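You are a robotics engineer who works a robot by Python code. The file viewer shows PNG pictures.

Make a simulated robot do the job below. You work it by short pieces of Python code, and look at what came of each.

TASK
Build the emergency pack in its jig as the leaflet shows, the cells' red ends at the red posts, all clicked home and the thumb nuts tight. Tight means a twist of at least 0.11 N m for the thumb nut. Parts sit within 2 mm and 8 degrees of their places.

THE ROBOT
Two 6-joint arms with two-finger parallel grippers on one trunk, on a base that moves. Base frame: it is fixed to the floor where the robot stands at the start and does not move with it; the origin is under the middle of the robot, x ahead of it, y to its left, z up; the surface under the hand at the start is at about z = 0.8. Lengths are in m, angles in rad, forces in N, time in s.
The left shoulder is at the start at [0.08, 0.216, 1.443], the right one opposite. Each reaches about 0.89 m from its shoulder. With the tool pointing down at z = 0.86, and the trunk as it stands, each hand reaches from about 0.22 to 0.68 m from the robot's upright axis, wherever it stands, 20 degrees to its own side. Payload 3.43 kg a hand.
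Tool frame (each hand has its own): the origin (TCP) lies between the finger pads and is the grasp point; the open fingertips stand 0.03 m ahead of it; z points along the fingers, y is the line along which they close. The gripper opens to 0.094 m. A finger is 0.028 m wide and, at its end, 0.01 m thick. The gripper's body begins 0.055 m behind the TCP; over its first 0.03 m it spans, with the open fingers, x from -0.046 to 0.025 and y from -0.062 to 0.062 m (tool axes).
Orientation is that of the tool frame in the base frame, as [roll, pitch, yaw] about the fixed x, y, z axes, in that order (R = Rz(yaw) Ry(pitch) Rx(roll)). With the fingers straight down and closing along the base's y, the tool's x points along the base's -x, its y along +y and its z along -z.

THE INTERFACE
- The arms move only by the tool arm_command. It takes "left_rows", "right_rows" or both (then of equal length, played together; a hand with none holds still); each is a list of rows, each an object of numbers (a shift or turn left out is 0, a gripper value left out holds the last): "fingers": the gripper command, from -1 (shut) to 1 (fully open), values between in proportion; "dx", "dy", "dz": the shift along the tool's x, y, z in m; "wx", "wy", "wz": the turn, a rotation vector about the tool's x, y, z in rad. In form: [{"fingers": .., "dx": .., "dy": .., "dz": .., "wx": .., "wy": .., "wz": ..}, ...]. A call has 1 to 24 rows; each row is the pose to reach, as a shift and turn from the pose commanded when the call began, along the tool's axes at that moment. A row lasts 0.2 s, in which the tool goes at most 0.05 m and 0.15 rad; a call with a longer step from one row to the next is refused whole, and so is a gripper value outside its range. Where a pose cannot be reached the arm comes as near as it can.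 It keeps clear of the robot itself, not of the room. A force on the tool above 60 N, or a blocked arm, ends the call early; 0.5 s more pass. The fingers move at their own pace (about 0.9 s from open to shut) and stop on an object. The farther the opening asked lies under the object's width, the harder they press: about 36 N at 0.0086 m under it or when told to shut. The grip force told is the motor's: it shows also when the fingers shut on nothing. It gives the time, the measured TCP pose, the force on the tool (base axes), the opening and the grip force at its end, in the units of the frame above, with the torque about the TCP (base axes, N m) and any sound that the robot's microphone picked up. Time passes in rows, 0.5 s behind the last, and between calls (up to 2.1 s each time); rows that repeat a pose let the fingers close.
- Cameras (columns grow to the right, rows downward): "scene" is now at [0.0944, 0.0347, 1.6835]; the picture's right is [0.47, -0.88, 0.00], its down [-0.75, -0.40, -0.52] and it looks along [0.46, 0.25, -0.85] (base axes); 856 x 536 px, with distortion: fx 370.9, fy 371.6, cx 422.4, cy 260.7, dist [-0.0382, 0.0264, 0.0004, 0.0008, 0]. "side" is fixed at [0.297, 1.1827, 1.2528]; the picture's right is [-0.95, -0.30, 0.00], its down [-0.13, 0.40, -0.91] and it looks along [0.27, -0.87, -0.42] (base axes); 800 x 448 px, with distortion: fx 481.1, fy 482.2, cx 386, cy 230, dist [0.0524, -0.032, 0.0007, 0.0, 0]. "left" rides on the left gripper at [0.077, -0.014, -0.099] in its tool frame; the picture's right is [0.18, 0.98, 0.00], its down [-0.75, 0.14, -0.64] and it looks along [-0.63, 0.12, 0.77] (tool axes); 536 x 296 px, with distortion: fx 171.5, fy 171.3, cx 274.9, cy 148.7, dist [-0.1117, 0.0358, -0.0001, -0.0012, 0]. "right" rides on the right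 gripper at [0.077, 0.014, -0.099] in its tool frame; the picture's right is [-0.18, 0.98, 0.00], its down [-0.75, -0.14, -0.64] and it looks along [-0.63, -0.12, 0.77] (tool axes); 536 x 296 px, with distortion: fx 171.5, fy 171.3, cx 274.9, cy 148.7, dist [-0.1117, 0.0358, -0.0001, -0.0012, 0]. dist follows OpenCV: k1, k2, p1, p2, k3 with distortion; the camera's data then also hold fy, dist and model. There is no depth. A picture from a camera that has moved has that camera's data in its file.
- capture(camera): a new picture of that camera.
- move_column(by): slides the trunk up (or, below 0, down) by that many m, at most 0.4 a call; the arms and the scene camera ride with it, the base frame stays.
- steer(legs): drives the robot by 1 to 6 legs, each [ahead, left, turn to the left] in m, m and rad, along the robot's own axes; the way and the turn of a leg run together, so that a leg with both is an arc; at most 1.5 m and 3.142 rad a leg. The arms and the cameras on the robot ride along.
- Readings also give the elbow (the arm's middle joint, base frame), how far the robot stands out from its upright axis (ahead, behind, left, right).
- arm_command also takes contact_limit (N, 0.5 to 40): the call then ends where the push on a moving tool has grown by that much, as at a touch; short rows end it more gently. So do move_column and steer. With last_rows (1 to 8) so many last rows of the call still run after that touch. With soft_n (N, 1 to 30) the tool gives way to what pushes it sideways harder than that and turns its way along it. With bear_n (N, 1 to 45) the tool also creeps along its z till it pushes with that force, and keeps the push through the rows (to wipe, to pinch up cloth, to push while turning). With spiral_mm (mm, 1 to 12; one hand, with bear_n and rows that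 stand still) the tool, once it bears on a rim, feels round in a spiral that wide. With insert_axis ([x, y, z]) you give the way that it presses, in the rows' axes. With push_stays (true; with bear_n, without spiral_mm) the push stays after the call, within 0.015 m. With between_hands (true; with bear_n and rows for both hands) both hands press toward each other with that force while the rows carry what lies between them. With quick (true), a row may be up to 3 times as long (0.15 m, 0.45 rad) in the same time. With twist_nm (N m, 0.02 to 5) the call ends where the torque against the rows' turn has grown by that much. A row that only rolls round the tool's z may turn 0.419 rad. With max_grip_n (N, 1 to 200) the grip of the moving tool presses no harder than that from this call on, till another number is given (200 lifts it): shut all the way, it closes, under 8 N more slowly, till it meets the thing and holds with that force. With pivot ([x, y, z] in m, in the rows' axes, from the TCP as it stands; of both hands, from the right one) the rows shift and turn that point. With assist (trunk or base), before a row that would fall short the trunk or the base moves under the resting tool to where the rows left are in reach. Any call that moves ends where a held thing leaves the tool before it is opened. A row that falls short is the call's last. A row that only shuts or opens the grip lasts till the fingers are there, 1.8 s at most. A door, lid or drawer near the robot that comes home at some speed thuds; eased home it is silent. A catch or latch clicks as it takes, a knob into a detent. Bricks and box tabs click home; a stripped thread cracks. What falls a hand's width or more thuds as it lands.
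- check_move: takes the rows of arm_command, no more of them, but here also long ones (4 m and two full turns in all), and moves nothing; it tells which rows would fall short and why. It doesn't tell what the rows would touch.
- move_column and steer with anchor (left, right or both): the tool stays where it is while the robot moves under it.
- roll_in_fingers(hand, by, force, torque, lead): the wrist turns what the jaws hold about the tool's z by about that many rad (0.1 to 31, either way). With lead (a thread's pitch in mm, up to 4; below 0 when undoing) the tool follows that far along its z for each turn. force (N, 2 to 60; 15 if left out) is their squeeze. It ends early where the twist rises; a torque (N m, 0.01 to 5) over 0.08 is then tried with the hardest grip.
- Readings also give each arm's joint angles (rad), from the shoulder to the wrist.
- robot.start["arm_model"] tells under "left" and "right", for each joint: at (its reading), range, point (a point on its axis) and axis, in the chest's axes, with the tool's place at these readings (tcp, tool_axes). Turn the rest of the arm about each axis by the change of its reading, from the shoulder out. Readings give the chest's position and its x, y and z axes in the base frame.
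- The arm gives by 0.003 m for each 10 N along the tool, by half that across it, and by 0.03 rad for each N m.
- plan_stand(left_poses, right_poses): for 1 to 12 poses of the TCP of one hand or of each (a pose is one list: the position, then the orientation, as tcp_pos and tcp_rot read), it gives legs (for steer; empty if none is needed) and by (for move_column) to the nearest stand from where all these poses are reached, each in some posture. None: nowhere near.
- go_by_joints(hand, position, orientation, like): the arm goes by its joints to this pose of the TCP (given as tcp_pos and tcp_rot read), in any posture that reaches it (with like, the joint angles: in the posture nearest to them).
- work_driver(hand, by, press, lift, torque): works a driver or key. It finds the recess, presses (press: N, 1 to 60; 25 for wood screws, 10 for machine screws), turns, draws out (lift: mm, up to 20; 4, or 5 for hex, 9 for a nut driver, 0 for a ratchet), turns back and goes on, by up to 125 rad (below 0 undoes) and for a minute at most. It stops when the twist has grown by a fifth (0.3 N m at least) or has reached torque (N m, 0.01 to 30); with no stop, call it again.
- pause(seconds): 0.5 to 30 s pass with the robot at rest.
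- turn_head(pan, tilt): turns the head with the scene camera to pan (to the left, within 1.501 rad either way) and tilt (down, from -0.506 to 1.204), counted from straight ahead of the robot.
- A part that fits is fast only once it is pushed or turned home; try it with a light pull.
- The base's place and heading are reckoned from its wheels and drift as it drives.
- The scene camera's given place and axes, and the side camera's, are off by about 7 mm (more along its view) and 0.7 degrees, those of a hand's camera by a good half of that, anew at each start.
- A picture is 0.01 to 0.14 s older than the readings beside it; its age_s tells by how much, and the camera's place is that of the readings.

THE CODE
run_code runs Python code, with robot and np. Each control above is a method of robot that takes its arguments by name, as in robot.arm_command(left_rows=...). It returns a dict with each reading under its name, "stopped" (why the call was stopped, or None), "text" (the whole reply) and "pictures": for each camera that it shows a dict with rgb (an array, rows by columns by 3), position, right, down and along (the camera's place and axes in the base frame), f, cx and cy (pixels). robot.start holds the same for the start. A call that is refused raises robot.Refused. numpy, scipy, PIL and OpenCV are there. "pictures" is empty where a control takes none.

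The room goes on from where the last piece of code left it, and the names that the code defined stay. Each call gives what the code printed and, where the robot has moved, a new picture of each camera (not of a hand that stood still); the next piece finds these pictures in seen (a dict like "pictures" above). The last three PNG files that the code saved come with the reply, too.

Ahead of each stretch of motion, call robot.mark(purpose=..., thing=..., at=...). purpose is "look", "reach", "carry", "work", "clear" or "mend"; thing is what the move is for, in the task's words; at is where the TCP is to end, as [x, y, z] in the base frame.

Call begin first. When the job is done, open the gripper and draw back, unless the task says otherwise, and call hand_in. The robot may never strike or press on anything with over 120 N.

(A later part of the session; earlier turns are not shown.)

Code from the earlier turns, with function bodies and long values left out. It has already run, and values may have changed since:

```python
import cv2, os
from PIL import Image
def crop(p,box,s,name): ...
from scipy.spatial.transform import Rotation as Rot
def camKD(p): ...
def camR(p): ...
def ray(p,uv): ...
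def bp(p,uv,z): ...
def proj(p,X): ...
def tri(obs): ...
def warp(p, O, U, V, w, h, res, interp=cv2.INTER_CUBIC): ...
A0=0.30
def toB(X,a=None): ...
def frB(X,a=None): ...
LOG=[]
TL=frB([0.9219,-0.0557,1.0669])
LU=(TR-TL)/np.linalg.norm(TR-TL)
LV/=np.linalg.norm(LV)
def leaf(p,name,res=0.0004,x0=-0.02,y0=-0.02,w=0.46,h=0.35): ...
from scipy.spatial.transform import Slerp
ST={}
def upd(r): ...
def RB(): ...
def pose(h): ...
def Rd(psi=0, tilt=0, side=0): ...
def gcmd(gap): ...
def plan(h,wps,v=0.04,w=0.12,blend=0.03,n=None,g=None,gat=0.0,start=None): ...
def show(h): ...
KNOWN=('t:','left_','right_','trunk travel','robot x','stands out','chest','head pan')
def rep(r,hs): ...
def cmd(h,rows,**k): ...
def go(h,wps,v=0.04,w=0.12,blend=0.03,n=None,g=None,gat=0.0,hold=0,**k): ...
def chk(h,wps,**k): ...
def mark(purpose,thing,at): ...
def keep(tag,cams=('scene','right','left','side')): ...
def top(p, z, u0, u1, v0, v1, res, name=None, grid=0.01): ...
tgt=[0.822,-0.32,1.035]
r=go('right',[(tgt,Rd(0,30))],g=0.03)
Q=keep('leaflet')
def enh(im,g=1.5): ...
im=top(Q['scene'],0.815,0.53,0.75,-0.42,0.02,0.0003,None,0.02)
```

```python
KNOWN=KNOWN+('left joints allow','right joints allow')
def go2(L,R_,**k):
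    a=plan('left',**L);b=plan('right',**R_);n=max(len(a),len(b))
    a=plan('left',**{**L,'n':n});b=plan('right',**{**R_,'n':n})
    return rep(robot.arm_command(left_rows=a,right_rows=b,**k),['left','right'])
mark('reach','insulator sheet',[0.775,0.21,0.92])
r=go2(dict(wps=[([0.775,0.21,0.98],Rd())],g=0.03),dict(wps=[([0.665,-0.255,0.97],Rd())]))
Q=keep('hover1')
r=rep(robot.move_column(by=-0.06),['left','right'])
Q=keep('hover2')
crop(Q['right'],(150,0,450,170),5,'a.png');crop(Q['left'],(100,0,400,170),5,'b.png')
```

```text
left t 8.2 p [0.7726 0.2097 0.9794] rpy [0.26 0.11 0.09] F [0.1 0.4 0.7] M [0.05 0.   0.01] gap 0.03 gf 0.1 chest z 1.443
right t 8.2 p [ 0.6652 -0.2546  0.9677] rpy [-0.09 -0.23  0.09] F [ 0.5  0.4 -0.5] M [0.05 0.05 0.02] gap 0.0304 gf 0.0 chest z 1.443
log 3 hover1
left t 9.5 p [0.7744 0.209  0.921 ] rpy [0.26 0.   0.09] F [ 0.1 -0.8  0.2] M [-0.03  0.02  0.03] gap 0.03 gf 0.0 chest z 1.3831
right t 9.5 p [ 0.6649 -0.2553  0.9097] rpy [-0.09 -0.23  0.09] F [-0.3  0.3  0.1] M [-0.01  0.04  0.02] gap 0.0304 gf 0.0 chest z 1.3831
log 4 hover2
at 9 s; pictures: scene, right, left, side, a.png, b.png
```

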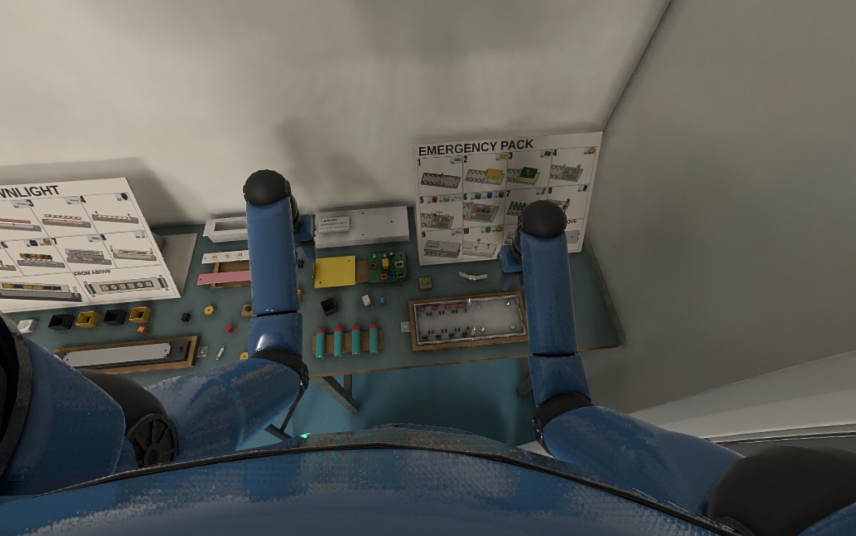

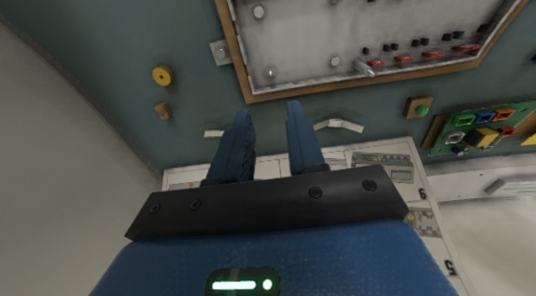

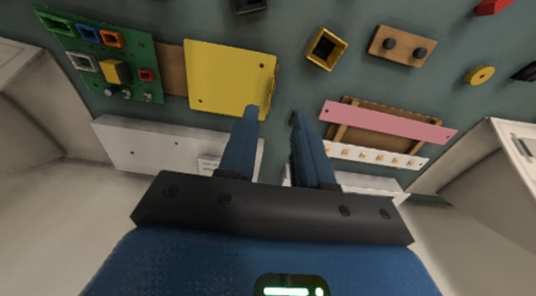

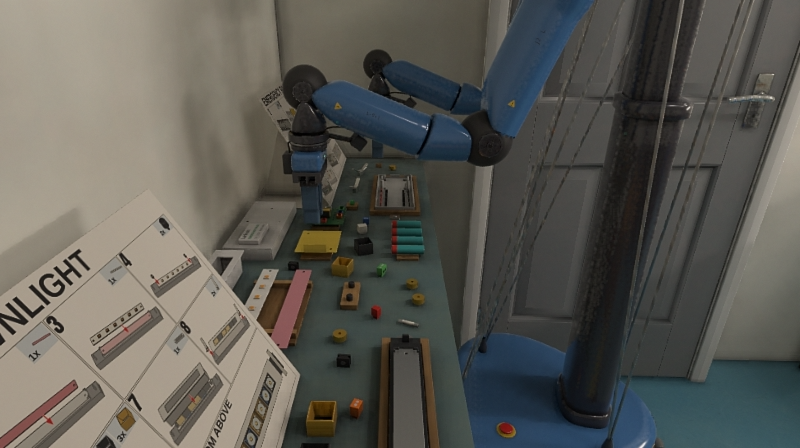

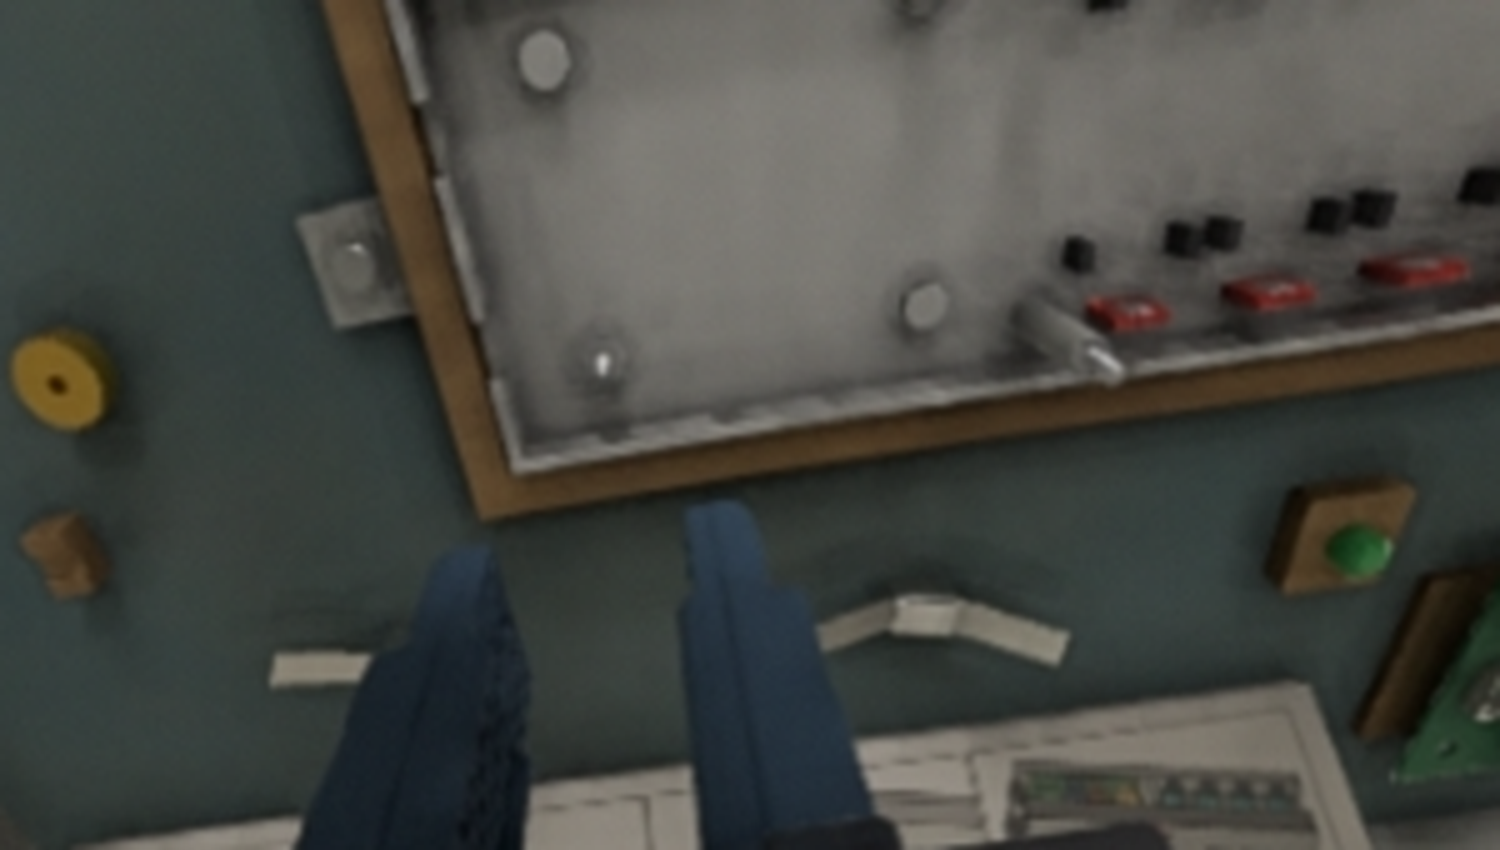

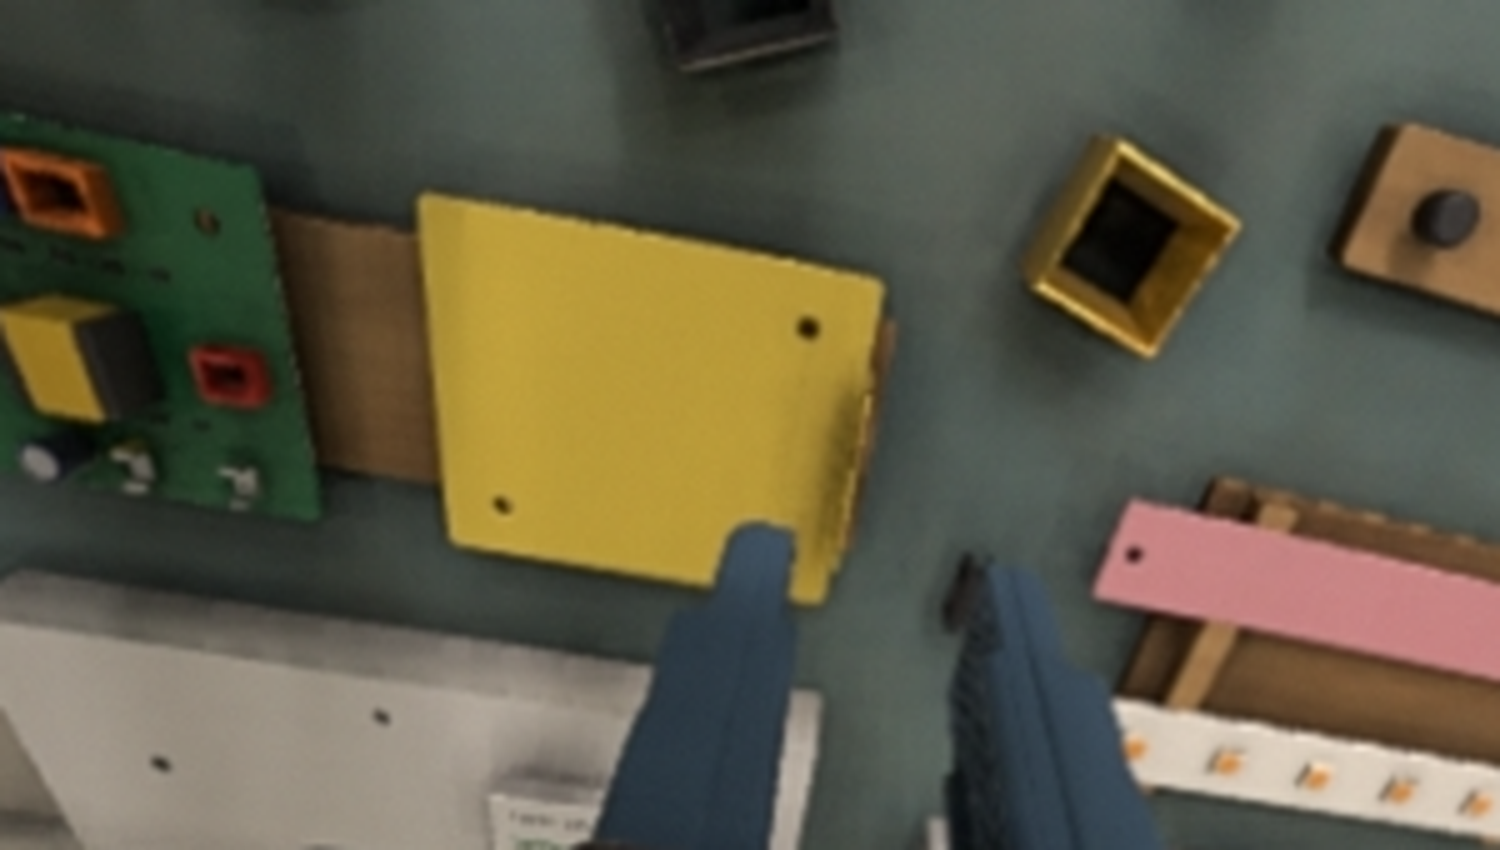

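```python
for c in ('left','right','scene'):
    p=robot.capture(camera=c)['pictures'][c]
    print(c,toB(p['position']),toB(LOG[4]['pics'][c]['position']),toB(seen[c]['position']),p['age_s'],p['along'],LOG[4]['pics'][c]['along'])
def toolpose(p,h):
    # tool pose (bench) from nominal camera data
    Rc=RB().T@camR(p); return toB(p['position'])-Rc@RTC[h].T@PTC[h], Rc@RTC[h].T
RTC={};PTC={}
for h in('left','right'):
    L=[];M=[]
    for e in LOG:
        p=e['pics'][h];Rt=Rot.from_euler('xyz',e['r'][h+'_tcp_rot']).as_matrix()
        L.append(Rt.T@(p['position']-np.array(e['r'][h+'_tcp_pos'])));M.append(Rt.T@camR(p))
    print(np.array(L));print(Rot.from_matrix(np.array(M)).as_rotvec())
    PTC[h]=np.mean(L,0);RTC[h]=Rot.from_matrix(np.array(M)).mean().as_matrix()
a=top(LOG[4]['pics']['left'],0.815,0.68,0.95,-0.05,0.4,0.0003,'a.png',0.02)
a=top(LOG[3]['pics']['left'],0.815,0.68,0.95,-0.05,0.4,0.0003,'b.png',0.02)
a=top(LOG[3]['pics']['right'],0.815,0.55,0.82,-0.42,0.03,0.0003,'c.png',0.02)
```

```text
left [0.6978 0.196  1.021 ] [0.6978 0.196  1.021 ] [0.6978 0.196  1.021 ] 0.04 [ 0.5664  0.3036 -0.7662] [ 0.5664  0.3036 -0.7662]
right [ 0.5871 -0.2406  1.0098] [ 0.5871 -0.2406  1.0098] [ 0.5871 -0.2406  1.0098] 0.052 [ 0.6424  0.0725 -0.763 ] [ 0.6424  0.0725 -0.763 ]
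scene [ 0.3193 -0.0155  1.6217] [ 0.3193 -0.0155  1.6217] [ 0.3193 -0.0155  1.6217] 0.053 [ 0.4873  0.099  -0.8676] [ 0.4873  0.099  -0.8676]
[[ 0.0781 -0.0152 -0.1013]
 [ 0.0782 -0.0141 -0.1   ]
 [ 0.0782 -0.0141 -0.1   ]
 [ 0.0765 -0.0143 -0.1028]
 [ 0.0767 -0.0123 -0.1001]]
[[-0.5819 -0.4826  1.3233]
 [-0.5798 -0.4829  1.3252]
 [-0.5797 -0.4828  1.3252]
 [-0.5796 -0.4834  1.323 ]
 [-0.5796 -0.482   1.3239]]
[[ 0.0784  0.0124 -0.1005]
 [ 0.0792  0.0144 -0.0999]
 [ 0.0775  0.0142 -0.0994]
 [ 0.0781  0.0142 -0.1007]
 [ 0.0774  0.0146 -0.1004]]
[[-0.5061 -0.6075  1.6777]
 [-0.5046 -0.6095  1.6748]
 [-0.5037 -0.6112  1.678 ]
 [-0.5042 -0.6087  1.6774]
 [-0.5059 -0.6117  1.6785]]
at 9 s; pictures: a.png, b.png, c.png
```

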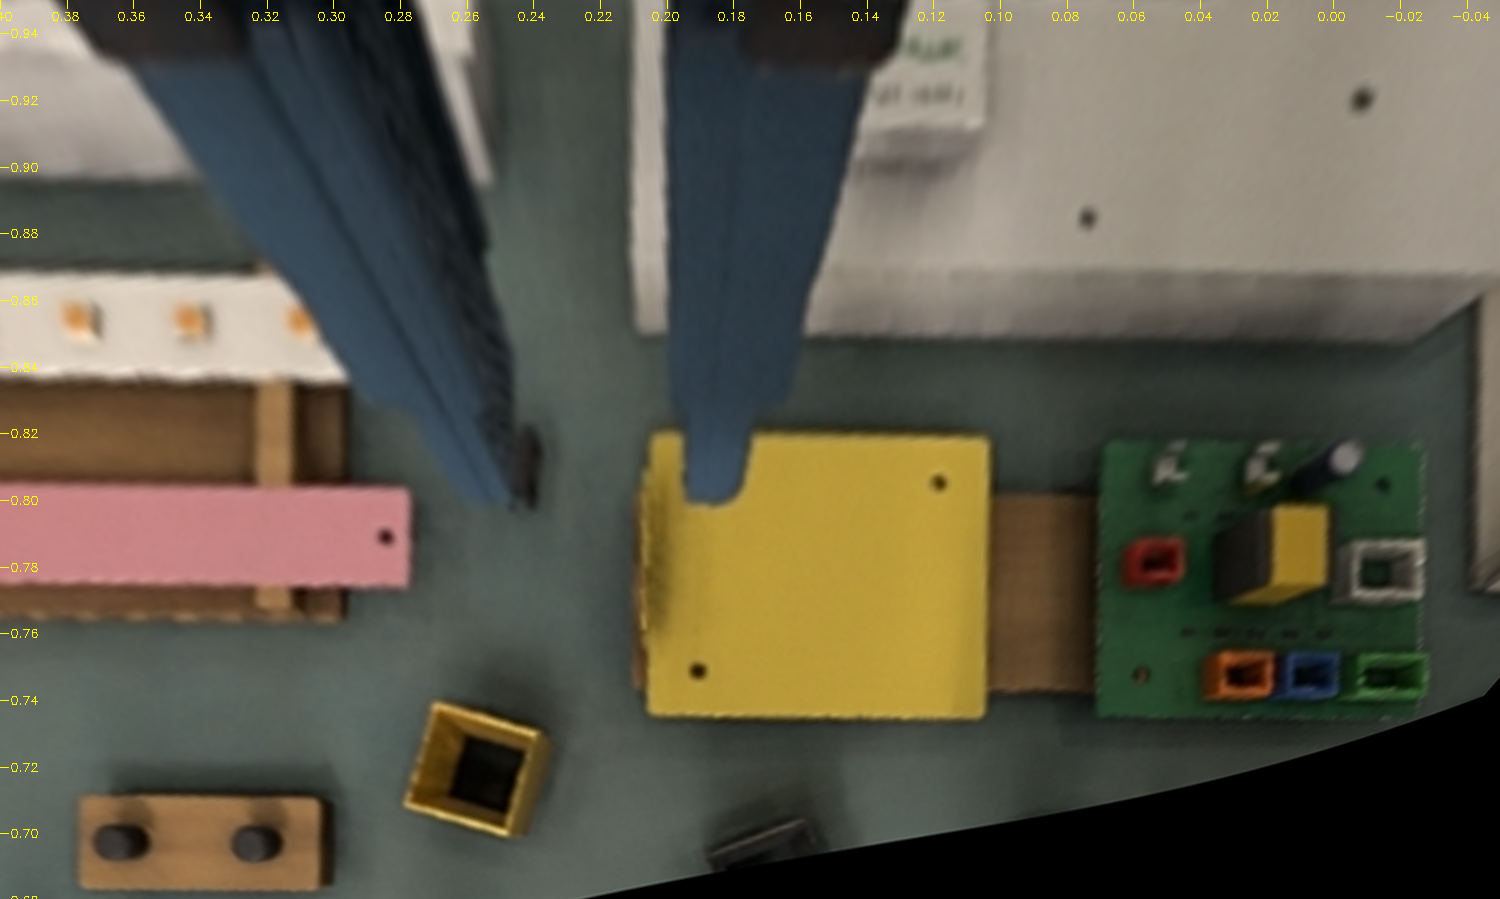

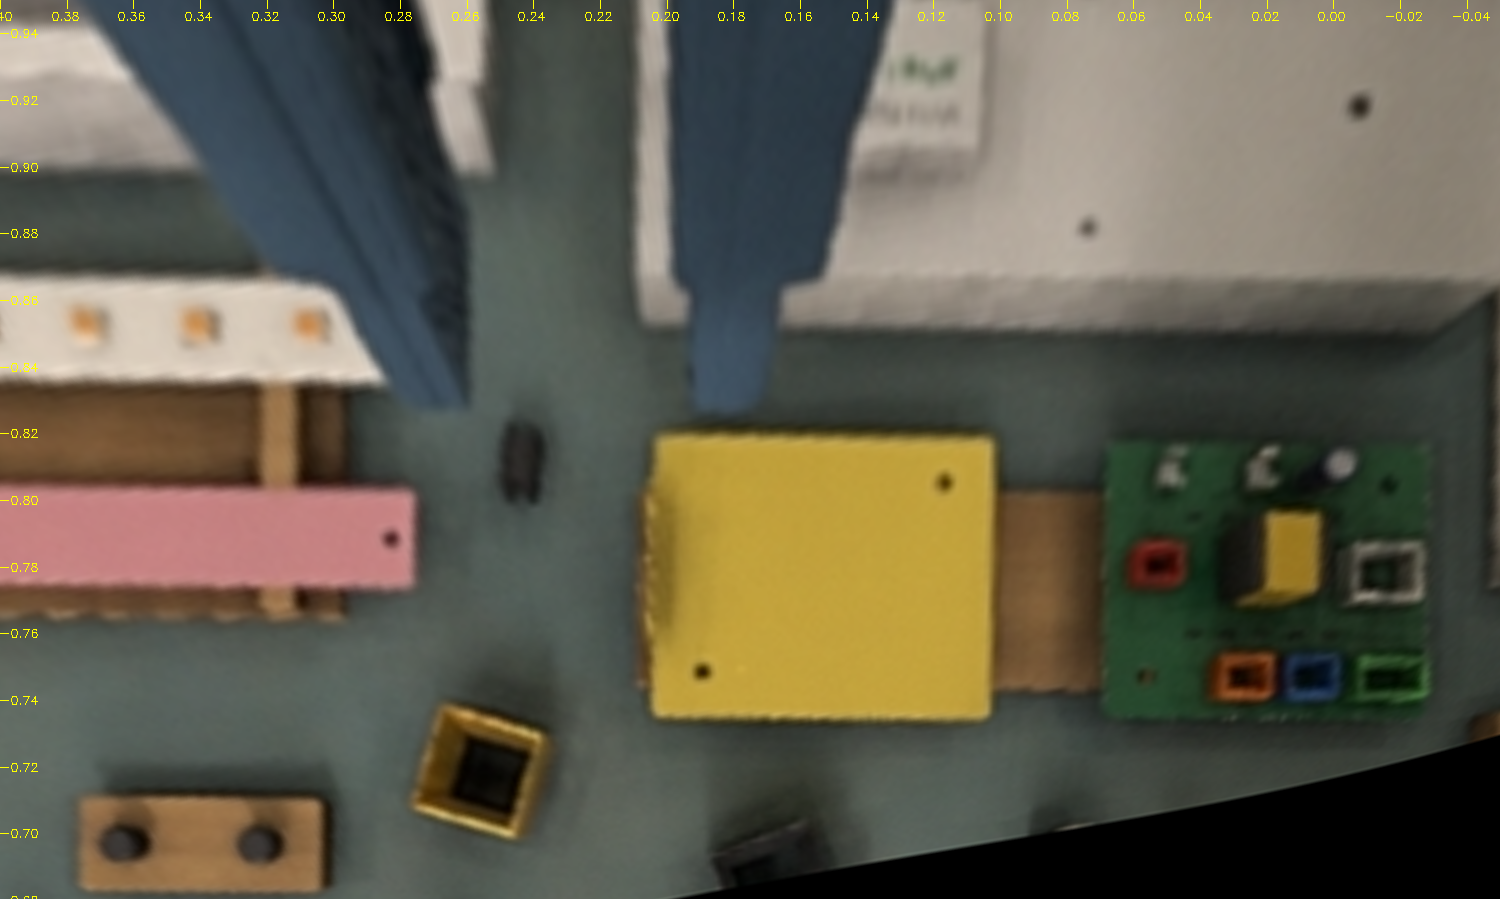

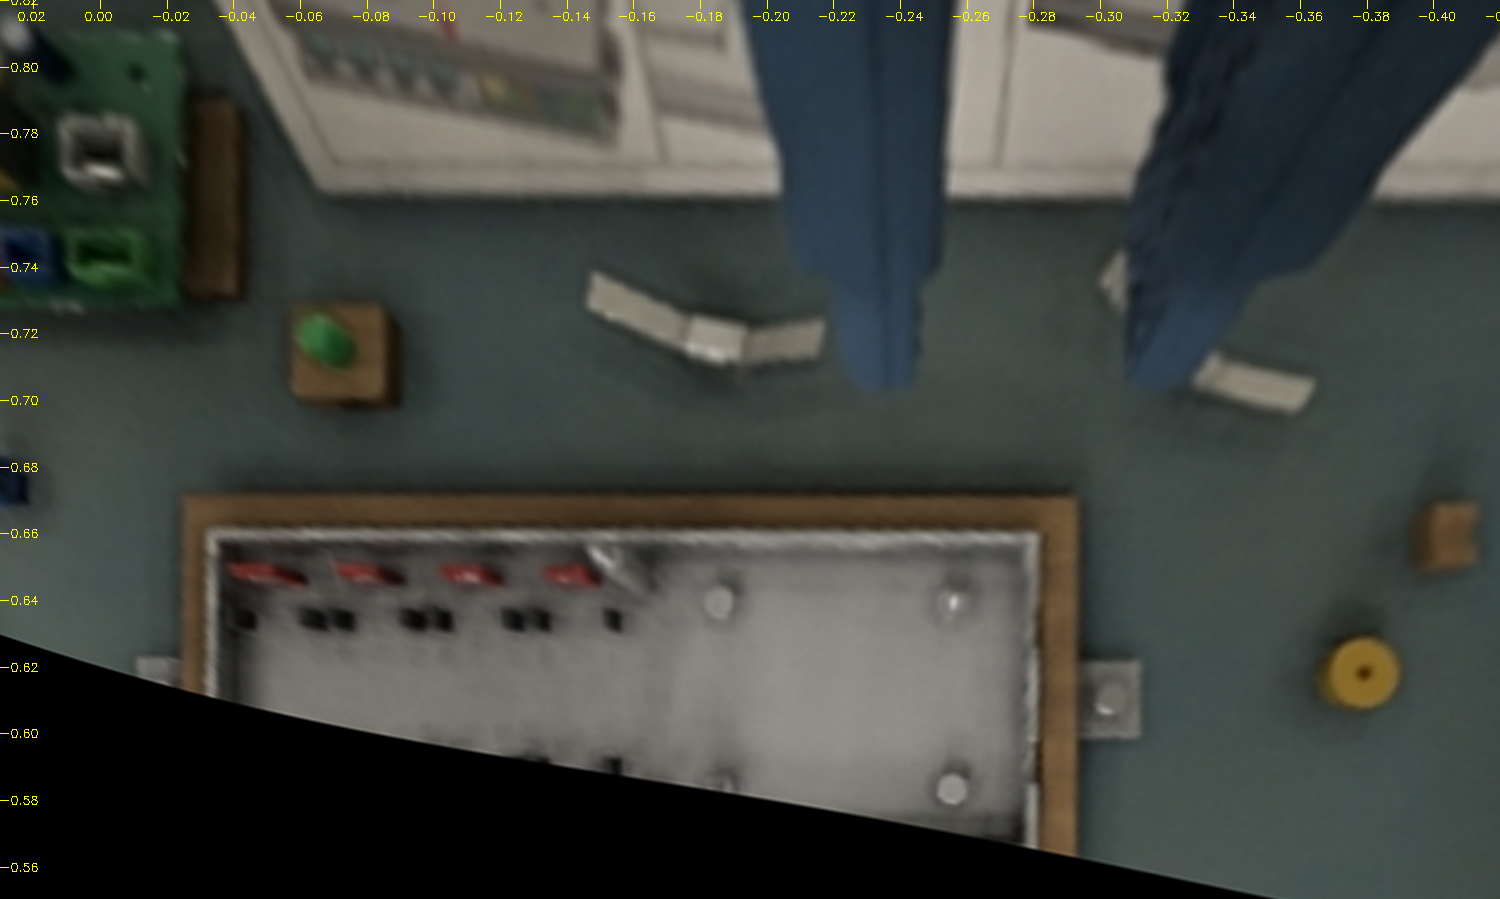

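```python
for h in('left','right','scene'):
    for e in LOG:
        p=e['pics'][h]
        print(h,e['tag'],toB(p['position']),Rot.from_matrix(RB().T@camR(p)).as_rotvec(), toB(e['r'][h+'_tcp_pos']) if h!='scene' else e['r']['chest position'])
print(ST)
print(open('now.json').read()[:1500])
```

```text
left start [0.4639 0.3447 1.1001] [1.9039 1.6962 0.6207] [0.5431 0.3361 0.9989]
left stand [0.6464 0.3877 1.0984] [1.8281 1.7997 0.6569] [0.7261 0.3861 0.9986]
left leaflet [0.6465 0.3876 1.0984] [1.8281 1.7998 0.6568] [0.7262 0.386  0.9986]
left hover1 [0.6962 0.1947 1.0823] [1.6611 2.0055 0.7309] [0.7726 0.2097 0.9794]
left hover2 [0.6978 0.196  1.021 ] [1.6614 2.0045 0.7325] [0.7744 0.209  0.921 ]
right start [ 0.4998 -0.0672  1.1194] [2.145  1.2937 0.4695] [ 0.571  -0.1023  1.0189]
right stand [ 0.7238 -0.0181  1.1187] [2.0859 1.4075 0.5081] [ 0.7984 -0.048   1.0187]
right leaflet [ 0.7033 -0.3058  1.0837] [1.6193 1.2876 1.0033] [ 0.8202 -0.3197  1.0364]
right hover1 [ 0.5867 -0.2404  1.0681] [1.9528 1.6226 0.5911] [ 0.6652 -0.2546  0.9677]
right hover2 [ 0.5871 -0.2406  1.0098] [1.9521 1.619  0.5925] [ 0.6649 -0.2553  0.9097]
scene start [0.1004 0.0053 1.6835] [-2.0673  1.699  -0.4798] [-0.0005, 0.0007, 1.4427]
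scene stand [ 0.3189 -0.0154  1.6813] [-1.8397  2.0325 -0.5415] [0.2111, 0.0635, 1.443]
scene leaflet [ 0.3192 -0.0155  1.6813] [-1.8397  2.0327 -0.5413] [0.2112, 0.0635, 1.443]
scene hover1 [ 0.3191 -0.0155  1.6813] [-1.8396  2.0327 -0.5414] [0.2112, 0.0635, 1.443]
scene hover2 [ 0.3193 -0.0155  1.6217] [-1.8397  2.0328 -0.5412] [0.2104, 0.0637, 1.3831]
{'stopped': None, 't': 9.5, 'left_tcp_pos': [0.6781, 0.4285, 0.921], 'left_tcp_rot': [3.137, 0.0, -2.84], 'left_force': [0.3, -0.7, 0.2], 'left_torque': [-0.03, 0.01, 0.03], 'left_finger_gap': 0.03, 'left_gripper_force': 0.0, 'left_joint angles': [0.237, 0.25, 0.0, 1.705, -0.003, -1.955, -0.037], 'left_elbow': [0.3886, 0.3277, 1.041], 'right_tcp_pos': [0.7107, -0.0474, 0.9097], 'right_tcp_rot': [-3.14, 0.004, -2.84], 'right_force': [-0.4, 0.2, 0.1], 'right_torque': [-0.02, 0.04, 0.02], 'right_finger_gap': 0.0304, 'right_gripper_force': 0.0, 'right_joint angles': [-0.138, 0.18, 0.0, 1.765, -0.002, -1.941, -0.061], 'right_elbow': [0.4116, -0.1227, 1.0353], 'trunk travel left (down, up)': [-0.714, 0.126], 'robot x, y, heading': [0.2104, 0.063, 0.1], 'stands out': [0.55, 0.378, 0.37, 0.353], 'chest position': [0.2104, 0.0637, 1.3831], 'chest axes': [[0.995, 0.1001, -0.0003], [-0.1001, 0.995, 0.0], [0.0003, 0.0001, 1.0]], 'head pan, tilt': [0.099, 1.051], "right joints allow a turn about the tool's z of": [2.967, -2.793], "left joints allow a turn about the tool's z of": [2.967, -2.967]}
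{"scene": "pics/033_scene", "right": "pics/033_right", "left": "pics/033_left", "side": "pics/033_side"}
at 9 s; pictures: none, as the robot has not moved
```

```python
def nomcam(h):
    s=-1 if h=='left' else 1
    p=dict(LOG[0]['pics'][h]); R=RTC[h]
    p.update(position=np.array([0.0775,0.014*s,-0.1]),right=R[:,0],down=R[:,1],along=R[:,2]); return p
def zoom(img,box,s,pts=None,lines=None,gain=1.0,ticks=True):
    x0,y0,x1,y1=box
    W,H=int((x1-x0)*s),int((y1-y0)*s)
    M=np.array([[1/s,0,x0],[0,1/s,y0]],float)
    im=cv2.warpAffine(img,M,(W,H),flags=cv2.INTER_CUBIC|cv2.WARP_INVERSE_MAP); im=enh(im,gain).copy()
    f=lambda q:(int(round((q[0]-x0)*s*16)),int(round((q[1]-y0)*s*16)))
    if ticks:
        st=5 if s>=8 else (10 if s>=4 else 20)
        for x in range(int(np.ceil(x0/st))*st,int(x1),st):
            X=int((x-x0)*s);cv2.line(im,(X,0),(X,6),(255,255,0),1);cv2.putText(im,str(x),(X-10,17),0,0.35,(255,255,0),1)
        for y in range(int(np.ceil(y0/st))*st,int(y1),st):
            Y=int((y-y0)*s);cv2.line(im,(0,Y),(6,Y),(255,255,0),1);cv2.putText(im,str(y),(8,Y+4),0,0.35,(255,255,0),1)
    for q in (pts if pts is not None else []): cv2.circle(im,f(q),40,(255,0,255),1,cv2.LINE_AA,4)
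    for l in (lines or []):
        for a,b in zip(l[:-1],l[1:]): cv2.line(im,f(a),f(b),(0,255,255),1,cv2.LINE_AA,4)
    return im
def sv(im,name): Image.fromarray(im).save(name)
def fingerlines(c,gap):
    L=[]
    for s in(-1,1):
        y=s*gap/2
        L.append(proj(c,[[0.014,y,-0.02],[0.014,y,0.03],[0.014,y+s*0.01,0.03]]))
        L.append(proj(c,[[0.014,y,0.03],[-0.014,y,0.03],[-0.014,y,-0.02]]))
    return L
for h,nm in(('left','a.png'),('right','b.png')):
    c=nomcam(h)
    A=zoom(LOG[1]['pics'][h]['rgb'],(180,85,370,165),8,lines=fingerlines(c,0.094),gain=1.8)
    B=zoom(LOG[3]['pics'][h]['rgb'],(180,85,370,165),8,lines=fingerlines(c,0.030),gain=1.8)
    sv(np.vstack([A,B]),nm)
sv(zoom(LOG[0]['pics']['side']['rgb'],(390,50,530,230),6,gain=1.6),'c.png')
```

```text
at 9 s; pictures: a.png, b.png, c.png
```

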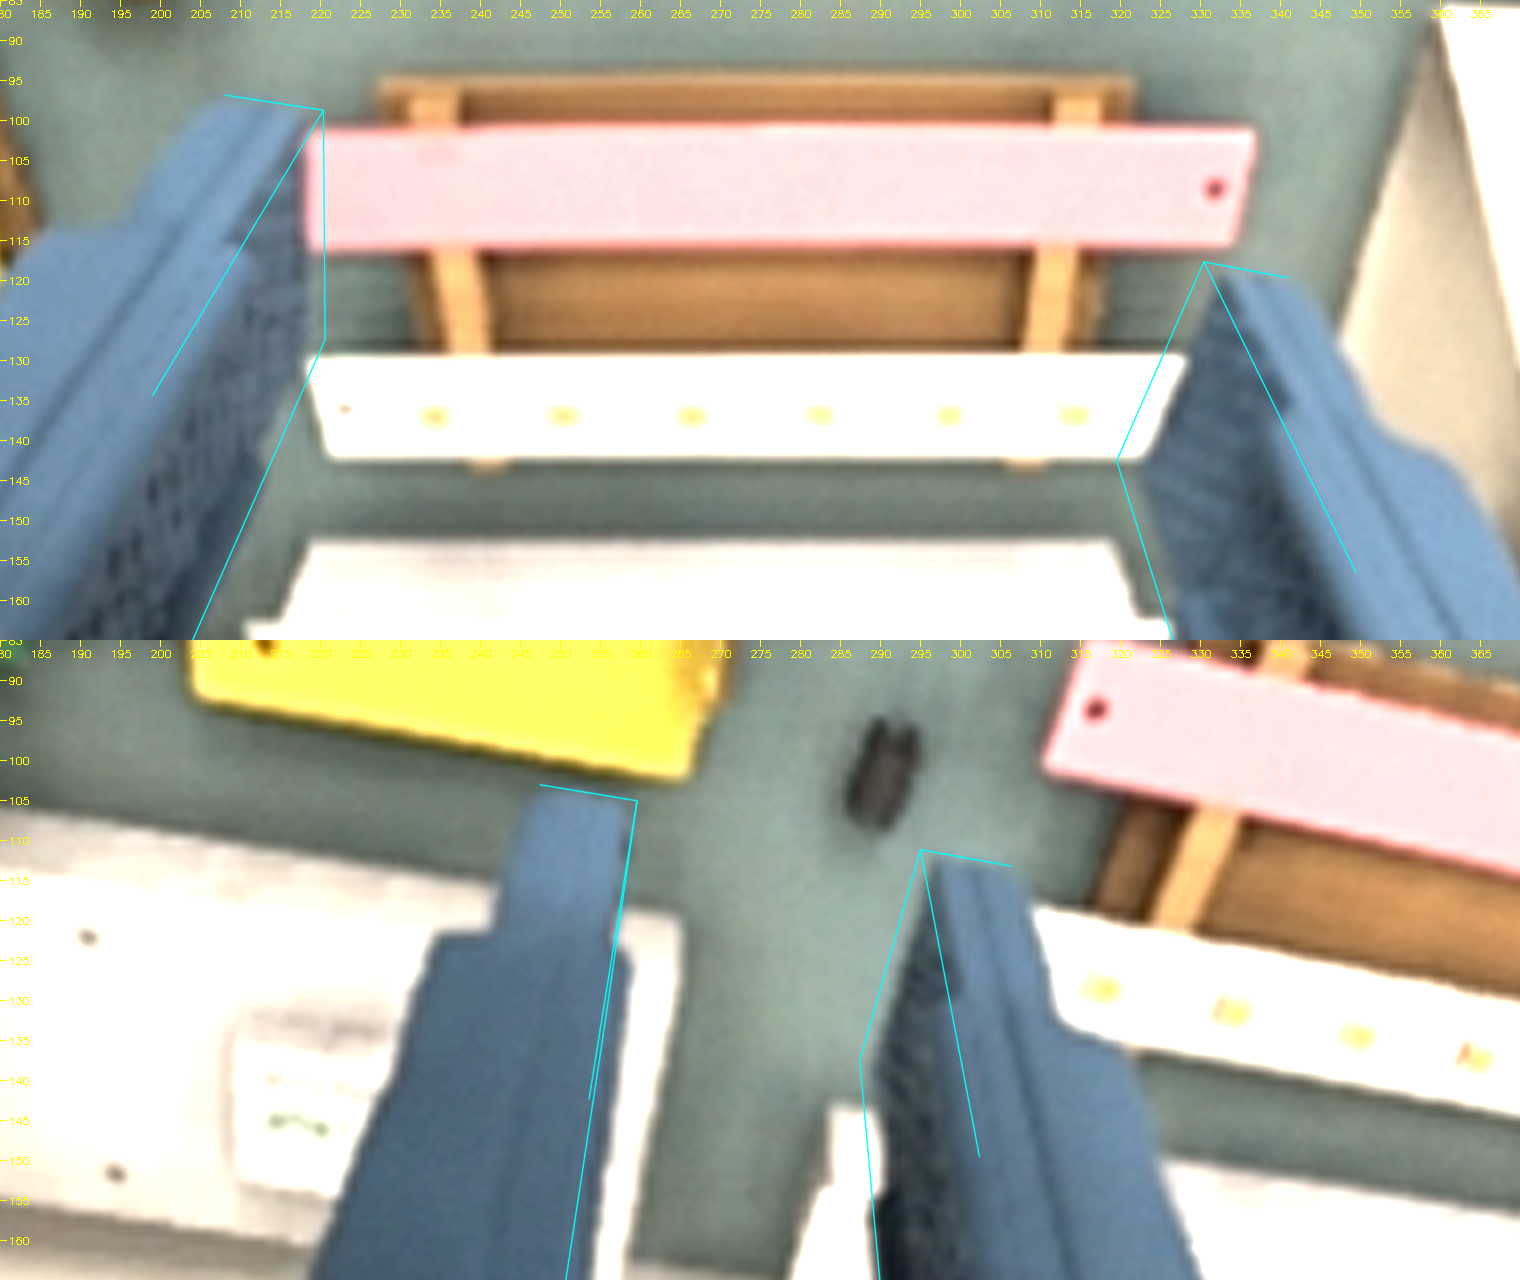

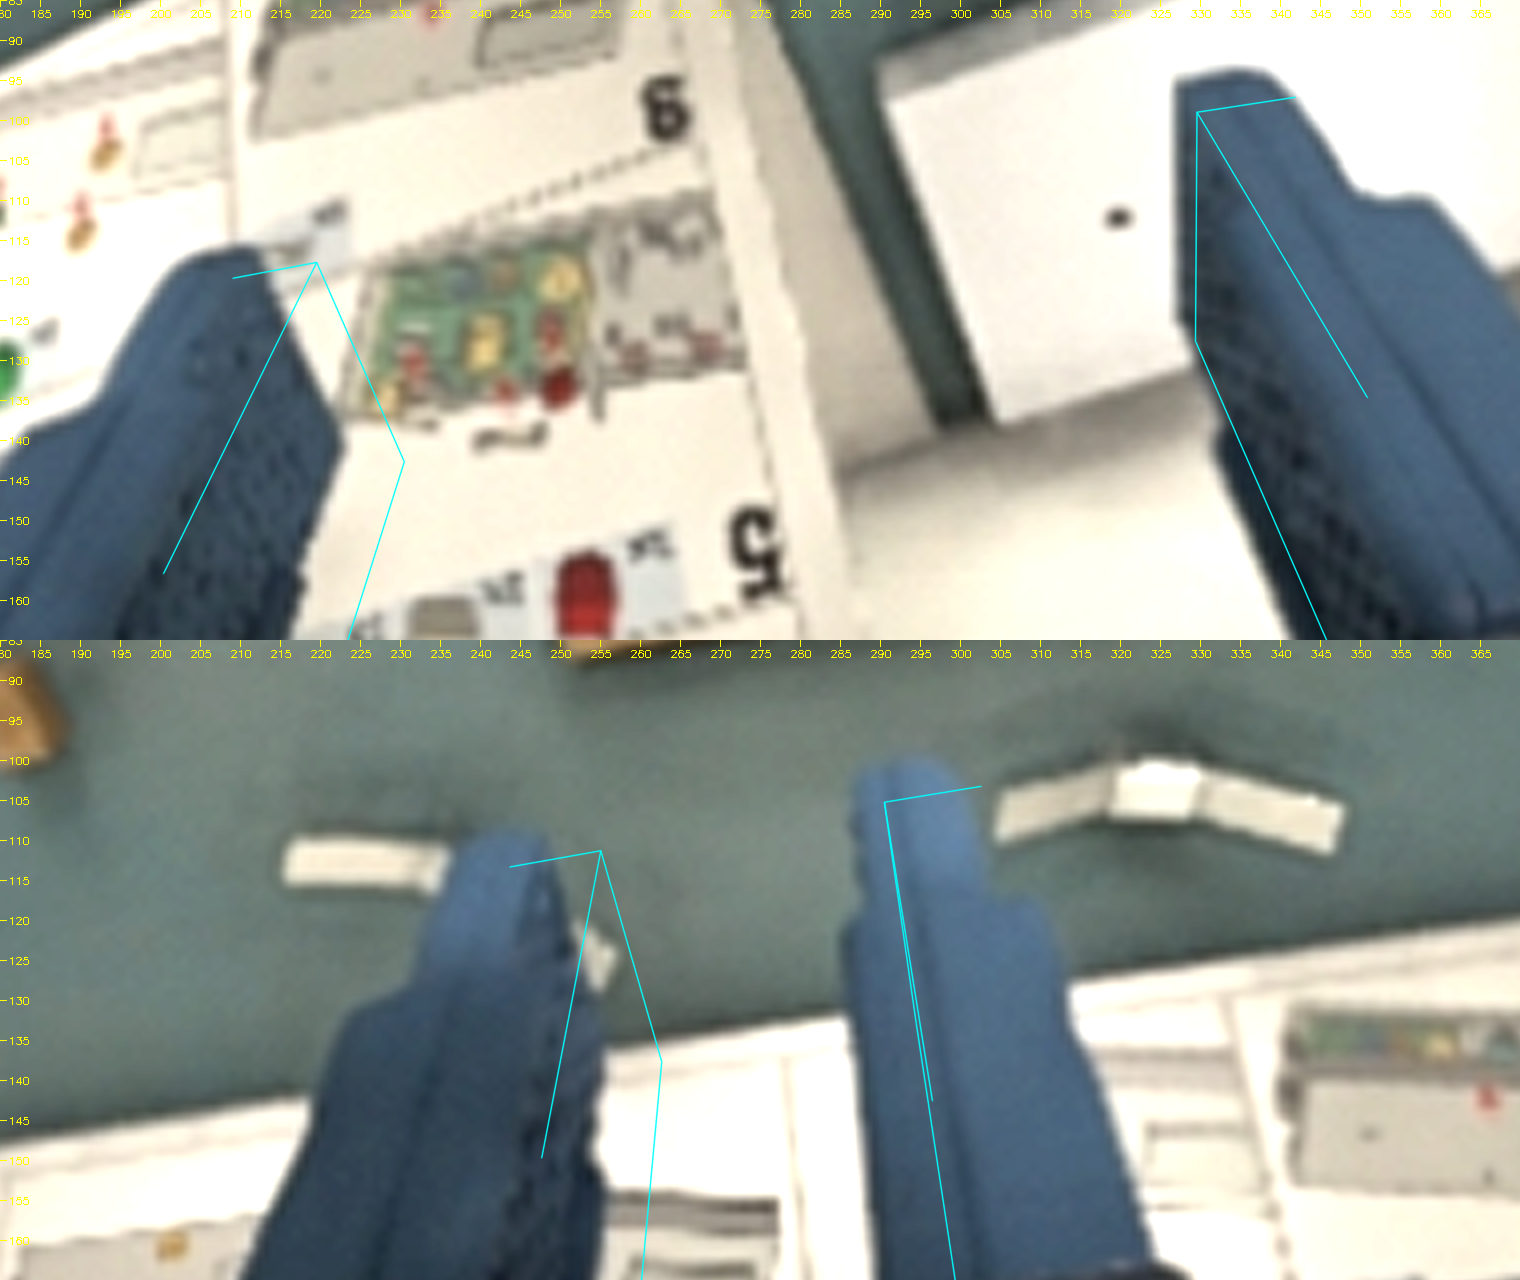

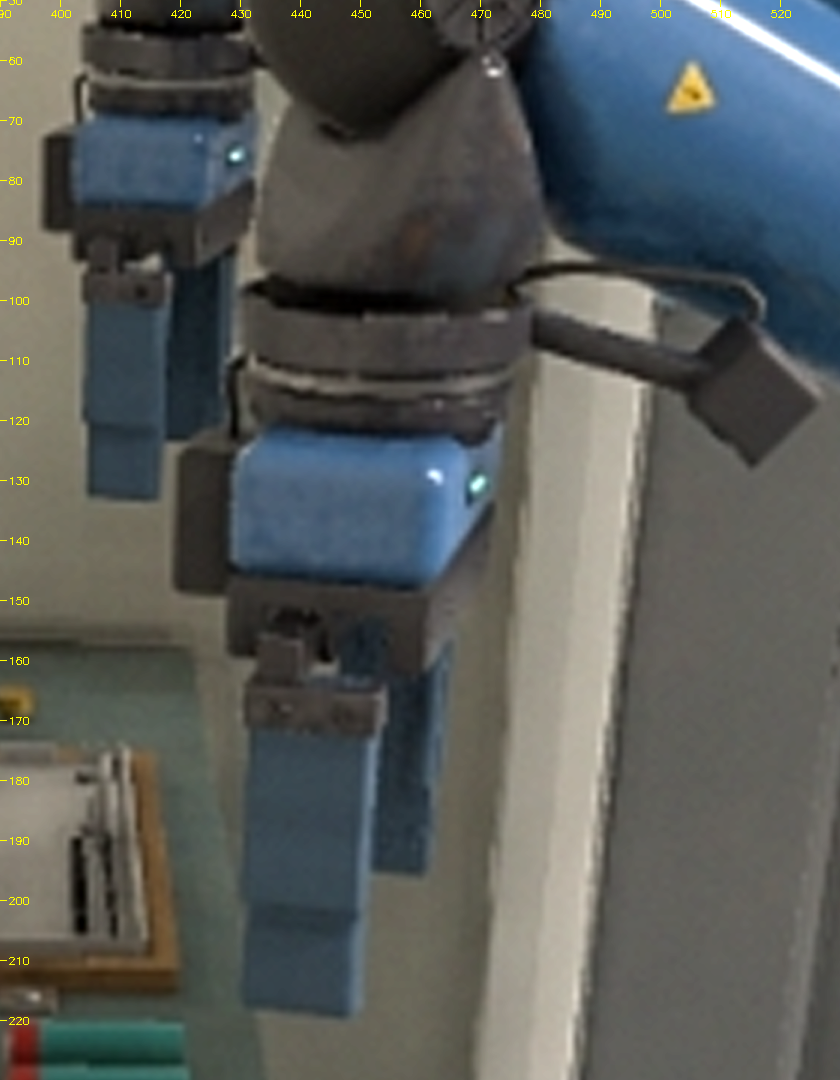

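```python
from scipy.optimize import least_squares
from scipy.ndimage import gaussian_filter
# cameras in the bench frame
def bcam(p):
    R=RB().T@camR(p); q=dict(p); q.update(position=toB(p['position']),right=R[:,0],down=R[:,1],along=R[:,2]); return q
def pert(c,d):  # d: translation and rotation in camera axes
    R=np.stack([c['right'],c['down'],c['along']],1); q=dict(c)
    R2=R@Rot.from_rotvec(d[3:]).as_matrix()
    q.update(position=c['position']+R@d[:3],right=R2[:,0],down=R2[:,1],along=R2[:,2]); return q
MNT={c:np.zeros(6) for c in('left','right','scene','side')}
FING={'left':[(0.0941,-1,1,(218.3,98.6)),(0.0941,1,1,(331.5,118.8)),(0.0941,1,-1,(322,143.5)),(0.03,-1,1,(258.2,105.3)),(0.03,1,1,(296.3,112.4))],
'right':[(0.094,-1,1,(212.8,115.3)),(0.094,-1,-1,(223,140.5)),(0.094,1,1,(326.7,95)),(0.094,1,-1,(326.7,125)),(0.0304,-1,1,(248.7,108.5)),(0.0304,-1,-1,(256,135.5)),(0.0304,1,1,(286.8,101.3))]}
NOM={h:nomcam(h) for h in('left','right')}
def fres(h,m,e):
    c=pert(NOM[h],m)
    return np.concatenate([proj(c,[sx*0.014,sy*(g/2+e),0.03])-uv for g,sy,sx,uv in FING[h]])
for h in('left','right'):
    s=least_squares(lambda x:np.r_[fres(h,x[:6],x[6])/0.5,x[:3]/0.003,x[3:6]/0.005,x[6]/0.001],np.zeros(7),x_scale=1e-3)
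    MNT[h]=s.x[:6];print(h,s.x,fres(h,s.x[:6],s.x[6]).round(1))
FIX={}
def cam(i,c):
    if (i,c) in FIX: return FIX[(i,c)]
    return pert(bcam(LOG[i]['pics'][c]),MNT[c])
def tv(c,z,u0,u1,v0,v1,res,grid=0.01,gain=1.0,pts=None,lines=None):
    im=enh(warp(c,[u1,v1,z],[0,-1,0],[-1,0,0],v1-v0,u1-u0,res),gain).copy()
    if grid:
        for u in np.arange(np.ceil(u0/grid),np.floor(u1/grid)+1)*grid:
            y=int(round((u1-u)/res));cv2.line(im,(0,y),(8,y),(255,255,0),1);cv2.putText(im,'%d'%round(u*1000),(10,y+4),0,0.38,(255,255,0),1)
        for vv in np.arange(np.ceil(v0/grid),np.floor(v1/grid)+1)*grid:
            x=int(round((v1-vv)/res));cv2.line(im,(x,0),(x,8),(255,255,0),1);cv2.putText(im,'%d'%round(vv*1000),(x-14,20),0,0.38,(255,255,0),1)
    def f(X):
        X=np.array(X,float);o=c['position'];X=o+(X-o)*(z-o[2])/(X[2]-o[2])
        return (int(round((v1-X[1])/res*16)),int(round((u1-X[0])/res*16)))
    for q in (pts if pts is not None else []): cv2.circle(im,f(q),48,(255,0,255),1,cv2.LINE_AA,4)
    for l in (lines or []):
        for a,b in zip(l[:-1],l[1:]): cv2.line(im,f(a),f(b),(0,255,255),1,cv2.LINE_AA,4)
    return im
def patch(c,X,half,res):
    return warp(c,[X[0]+half,X[1]+half,X[2]],[0,-1,0],[-1,0,0],2*half+res*1.01,2*half+res*1.01,res).astype(np.float32)
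def gsd(c,X):
    a=proj(c,[X,X+np.array([0.001,0,0]),X+np.array([0,0.001,0])]);return 0.001/np.sqrt(abs(np.cross(a[1]-a[0],a[2]-a[0])))
def match(cr,Xr,c,X,half,search=0.004,res=0.00025):
    g1,g2=gsd(cr,Xr),gsd(c,X)
    T=patch(cr,Xr,half,res);I=patch(c,X,half+search,res)
    sg=0.7*np.sqrt(abs(g1**2-g2**2))/res
    if g1<g2:T=gaussian_filter(T,(sg,sg,0))
    else:I=gaussian_filter(I,(sg,sg,0))
    M=cv2.matchTemplate(I,T,cv2.TM_CCOEFF_NORMED);j,i=np.unravel_index(M.argmax(),M.shape)
    if min(i,j)==0 or i==M.shape[1]-1 or j==M.shape[0]-1: return None,0
    di=0.5*(M[j,i-1]-M[j,i+1])/(M[j,i-1]-2*M[j,i]+M[j,i+1]);dj=0.5*(M[j-1,i]-M[j+1,i])/(M[j-1,i]-2*M[j,i]+M[j+1,i])
    Y=np.array([X[0]+search-(j+dj)*res,X[1]+search-(i+di)*res,X[2]])
    return proj(c,Y),M[j,i]
sv(tv(cam(3,'right'),0.812,0.55,0.82,-0.42,0.03,0.0003,0.02,1.3),'a.png')
sv(tv(cam(1,'left'),0.812,0.6,0.9,0.0,0.7,0.00045,0.02),'b.png')
sv(tv(cam(0,'right'),0.812,0.5,0.85,-0.32,0.32,0.0004,0.02,1.3),'c.png')
```

```text
left [ 0.0001 -0.0007  0.0015  0.0008 -0.0006 -0.001   0.0011] [ 0.1  0.4  0.7 -0.2 -1.   0.1 -0.1  0.1  0.2 -0.4]
right [ 0.0038  0.0019  0.0032 -0.0001  0.0036 -0.0008  0.0009] [-0.5 -0.3  1.   0.1 -0.1  0.2 -0.  -0.1 -0.7 -0.2  0.4  0.   0.1  0.3]
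at 9 s; pictures: a.png, b.png, c.png
```

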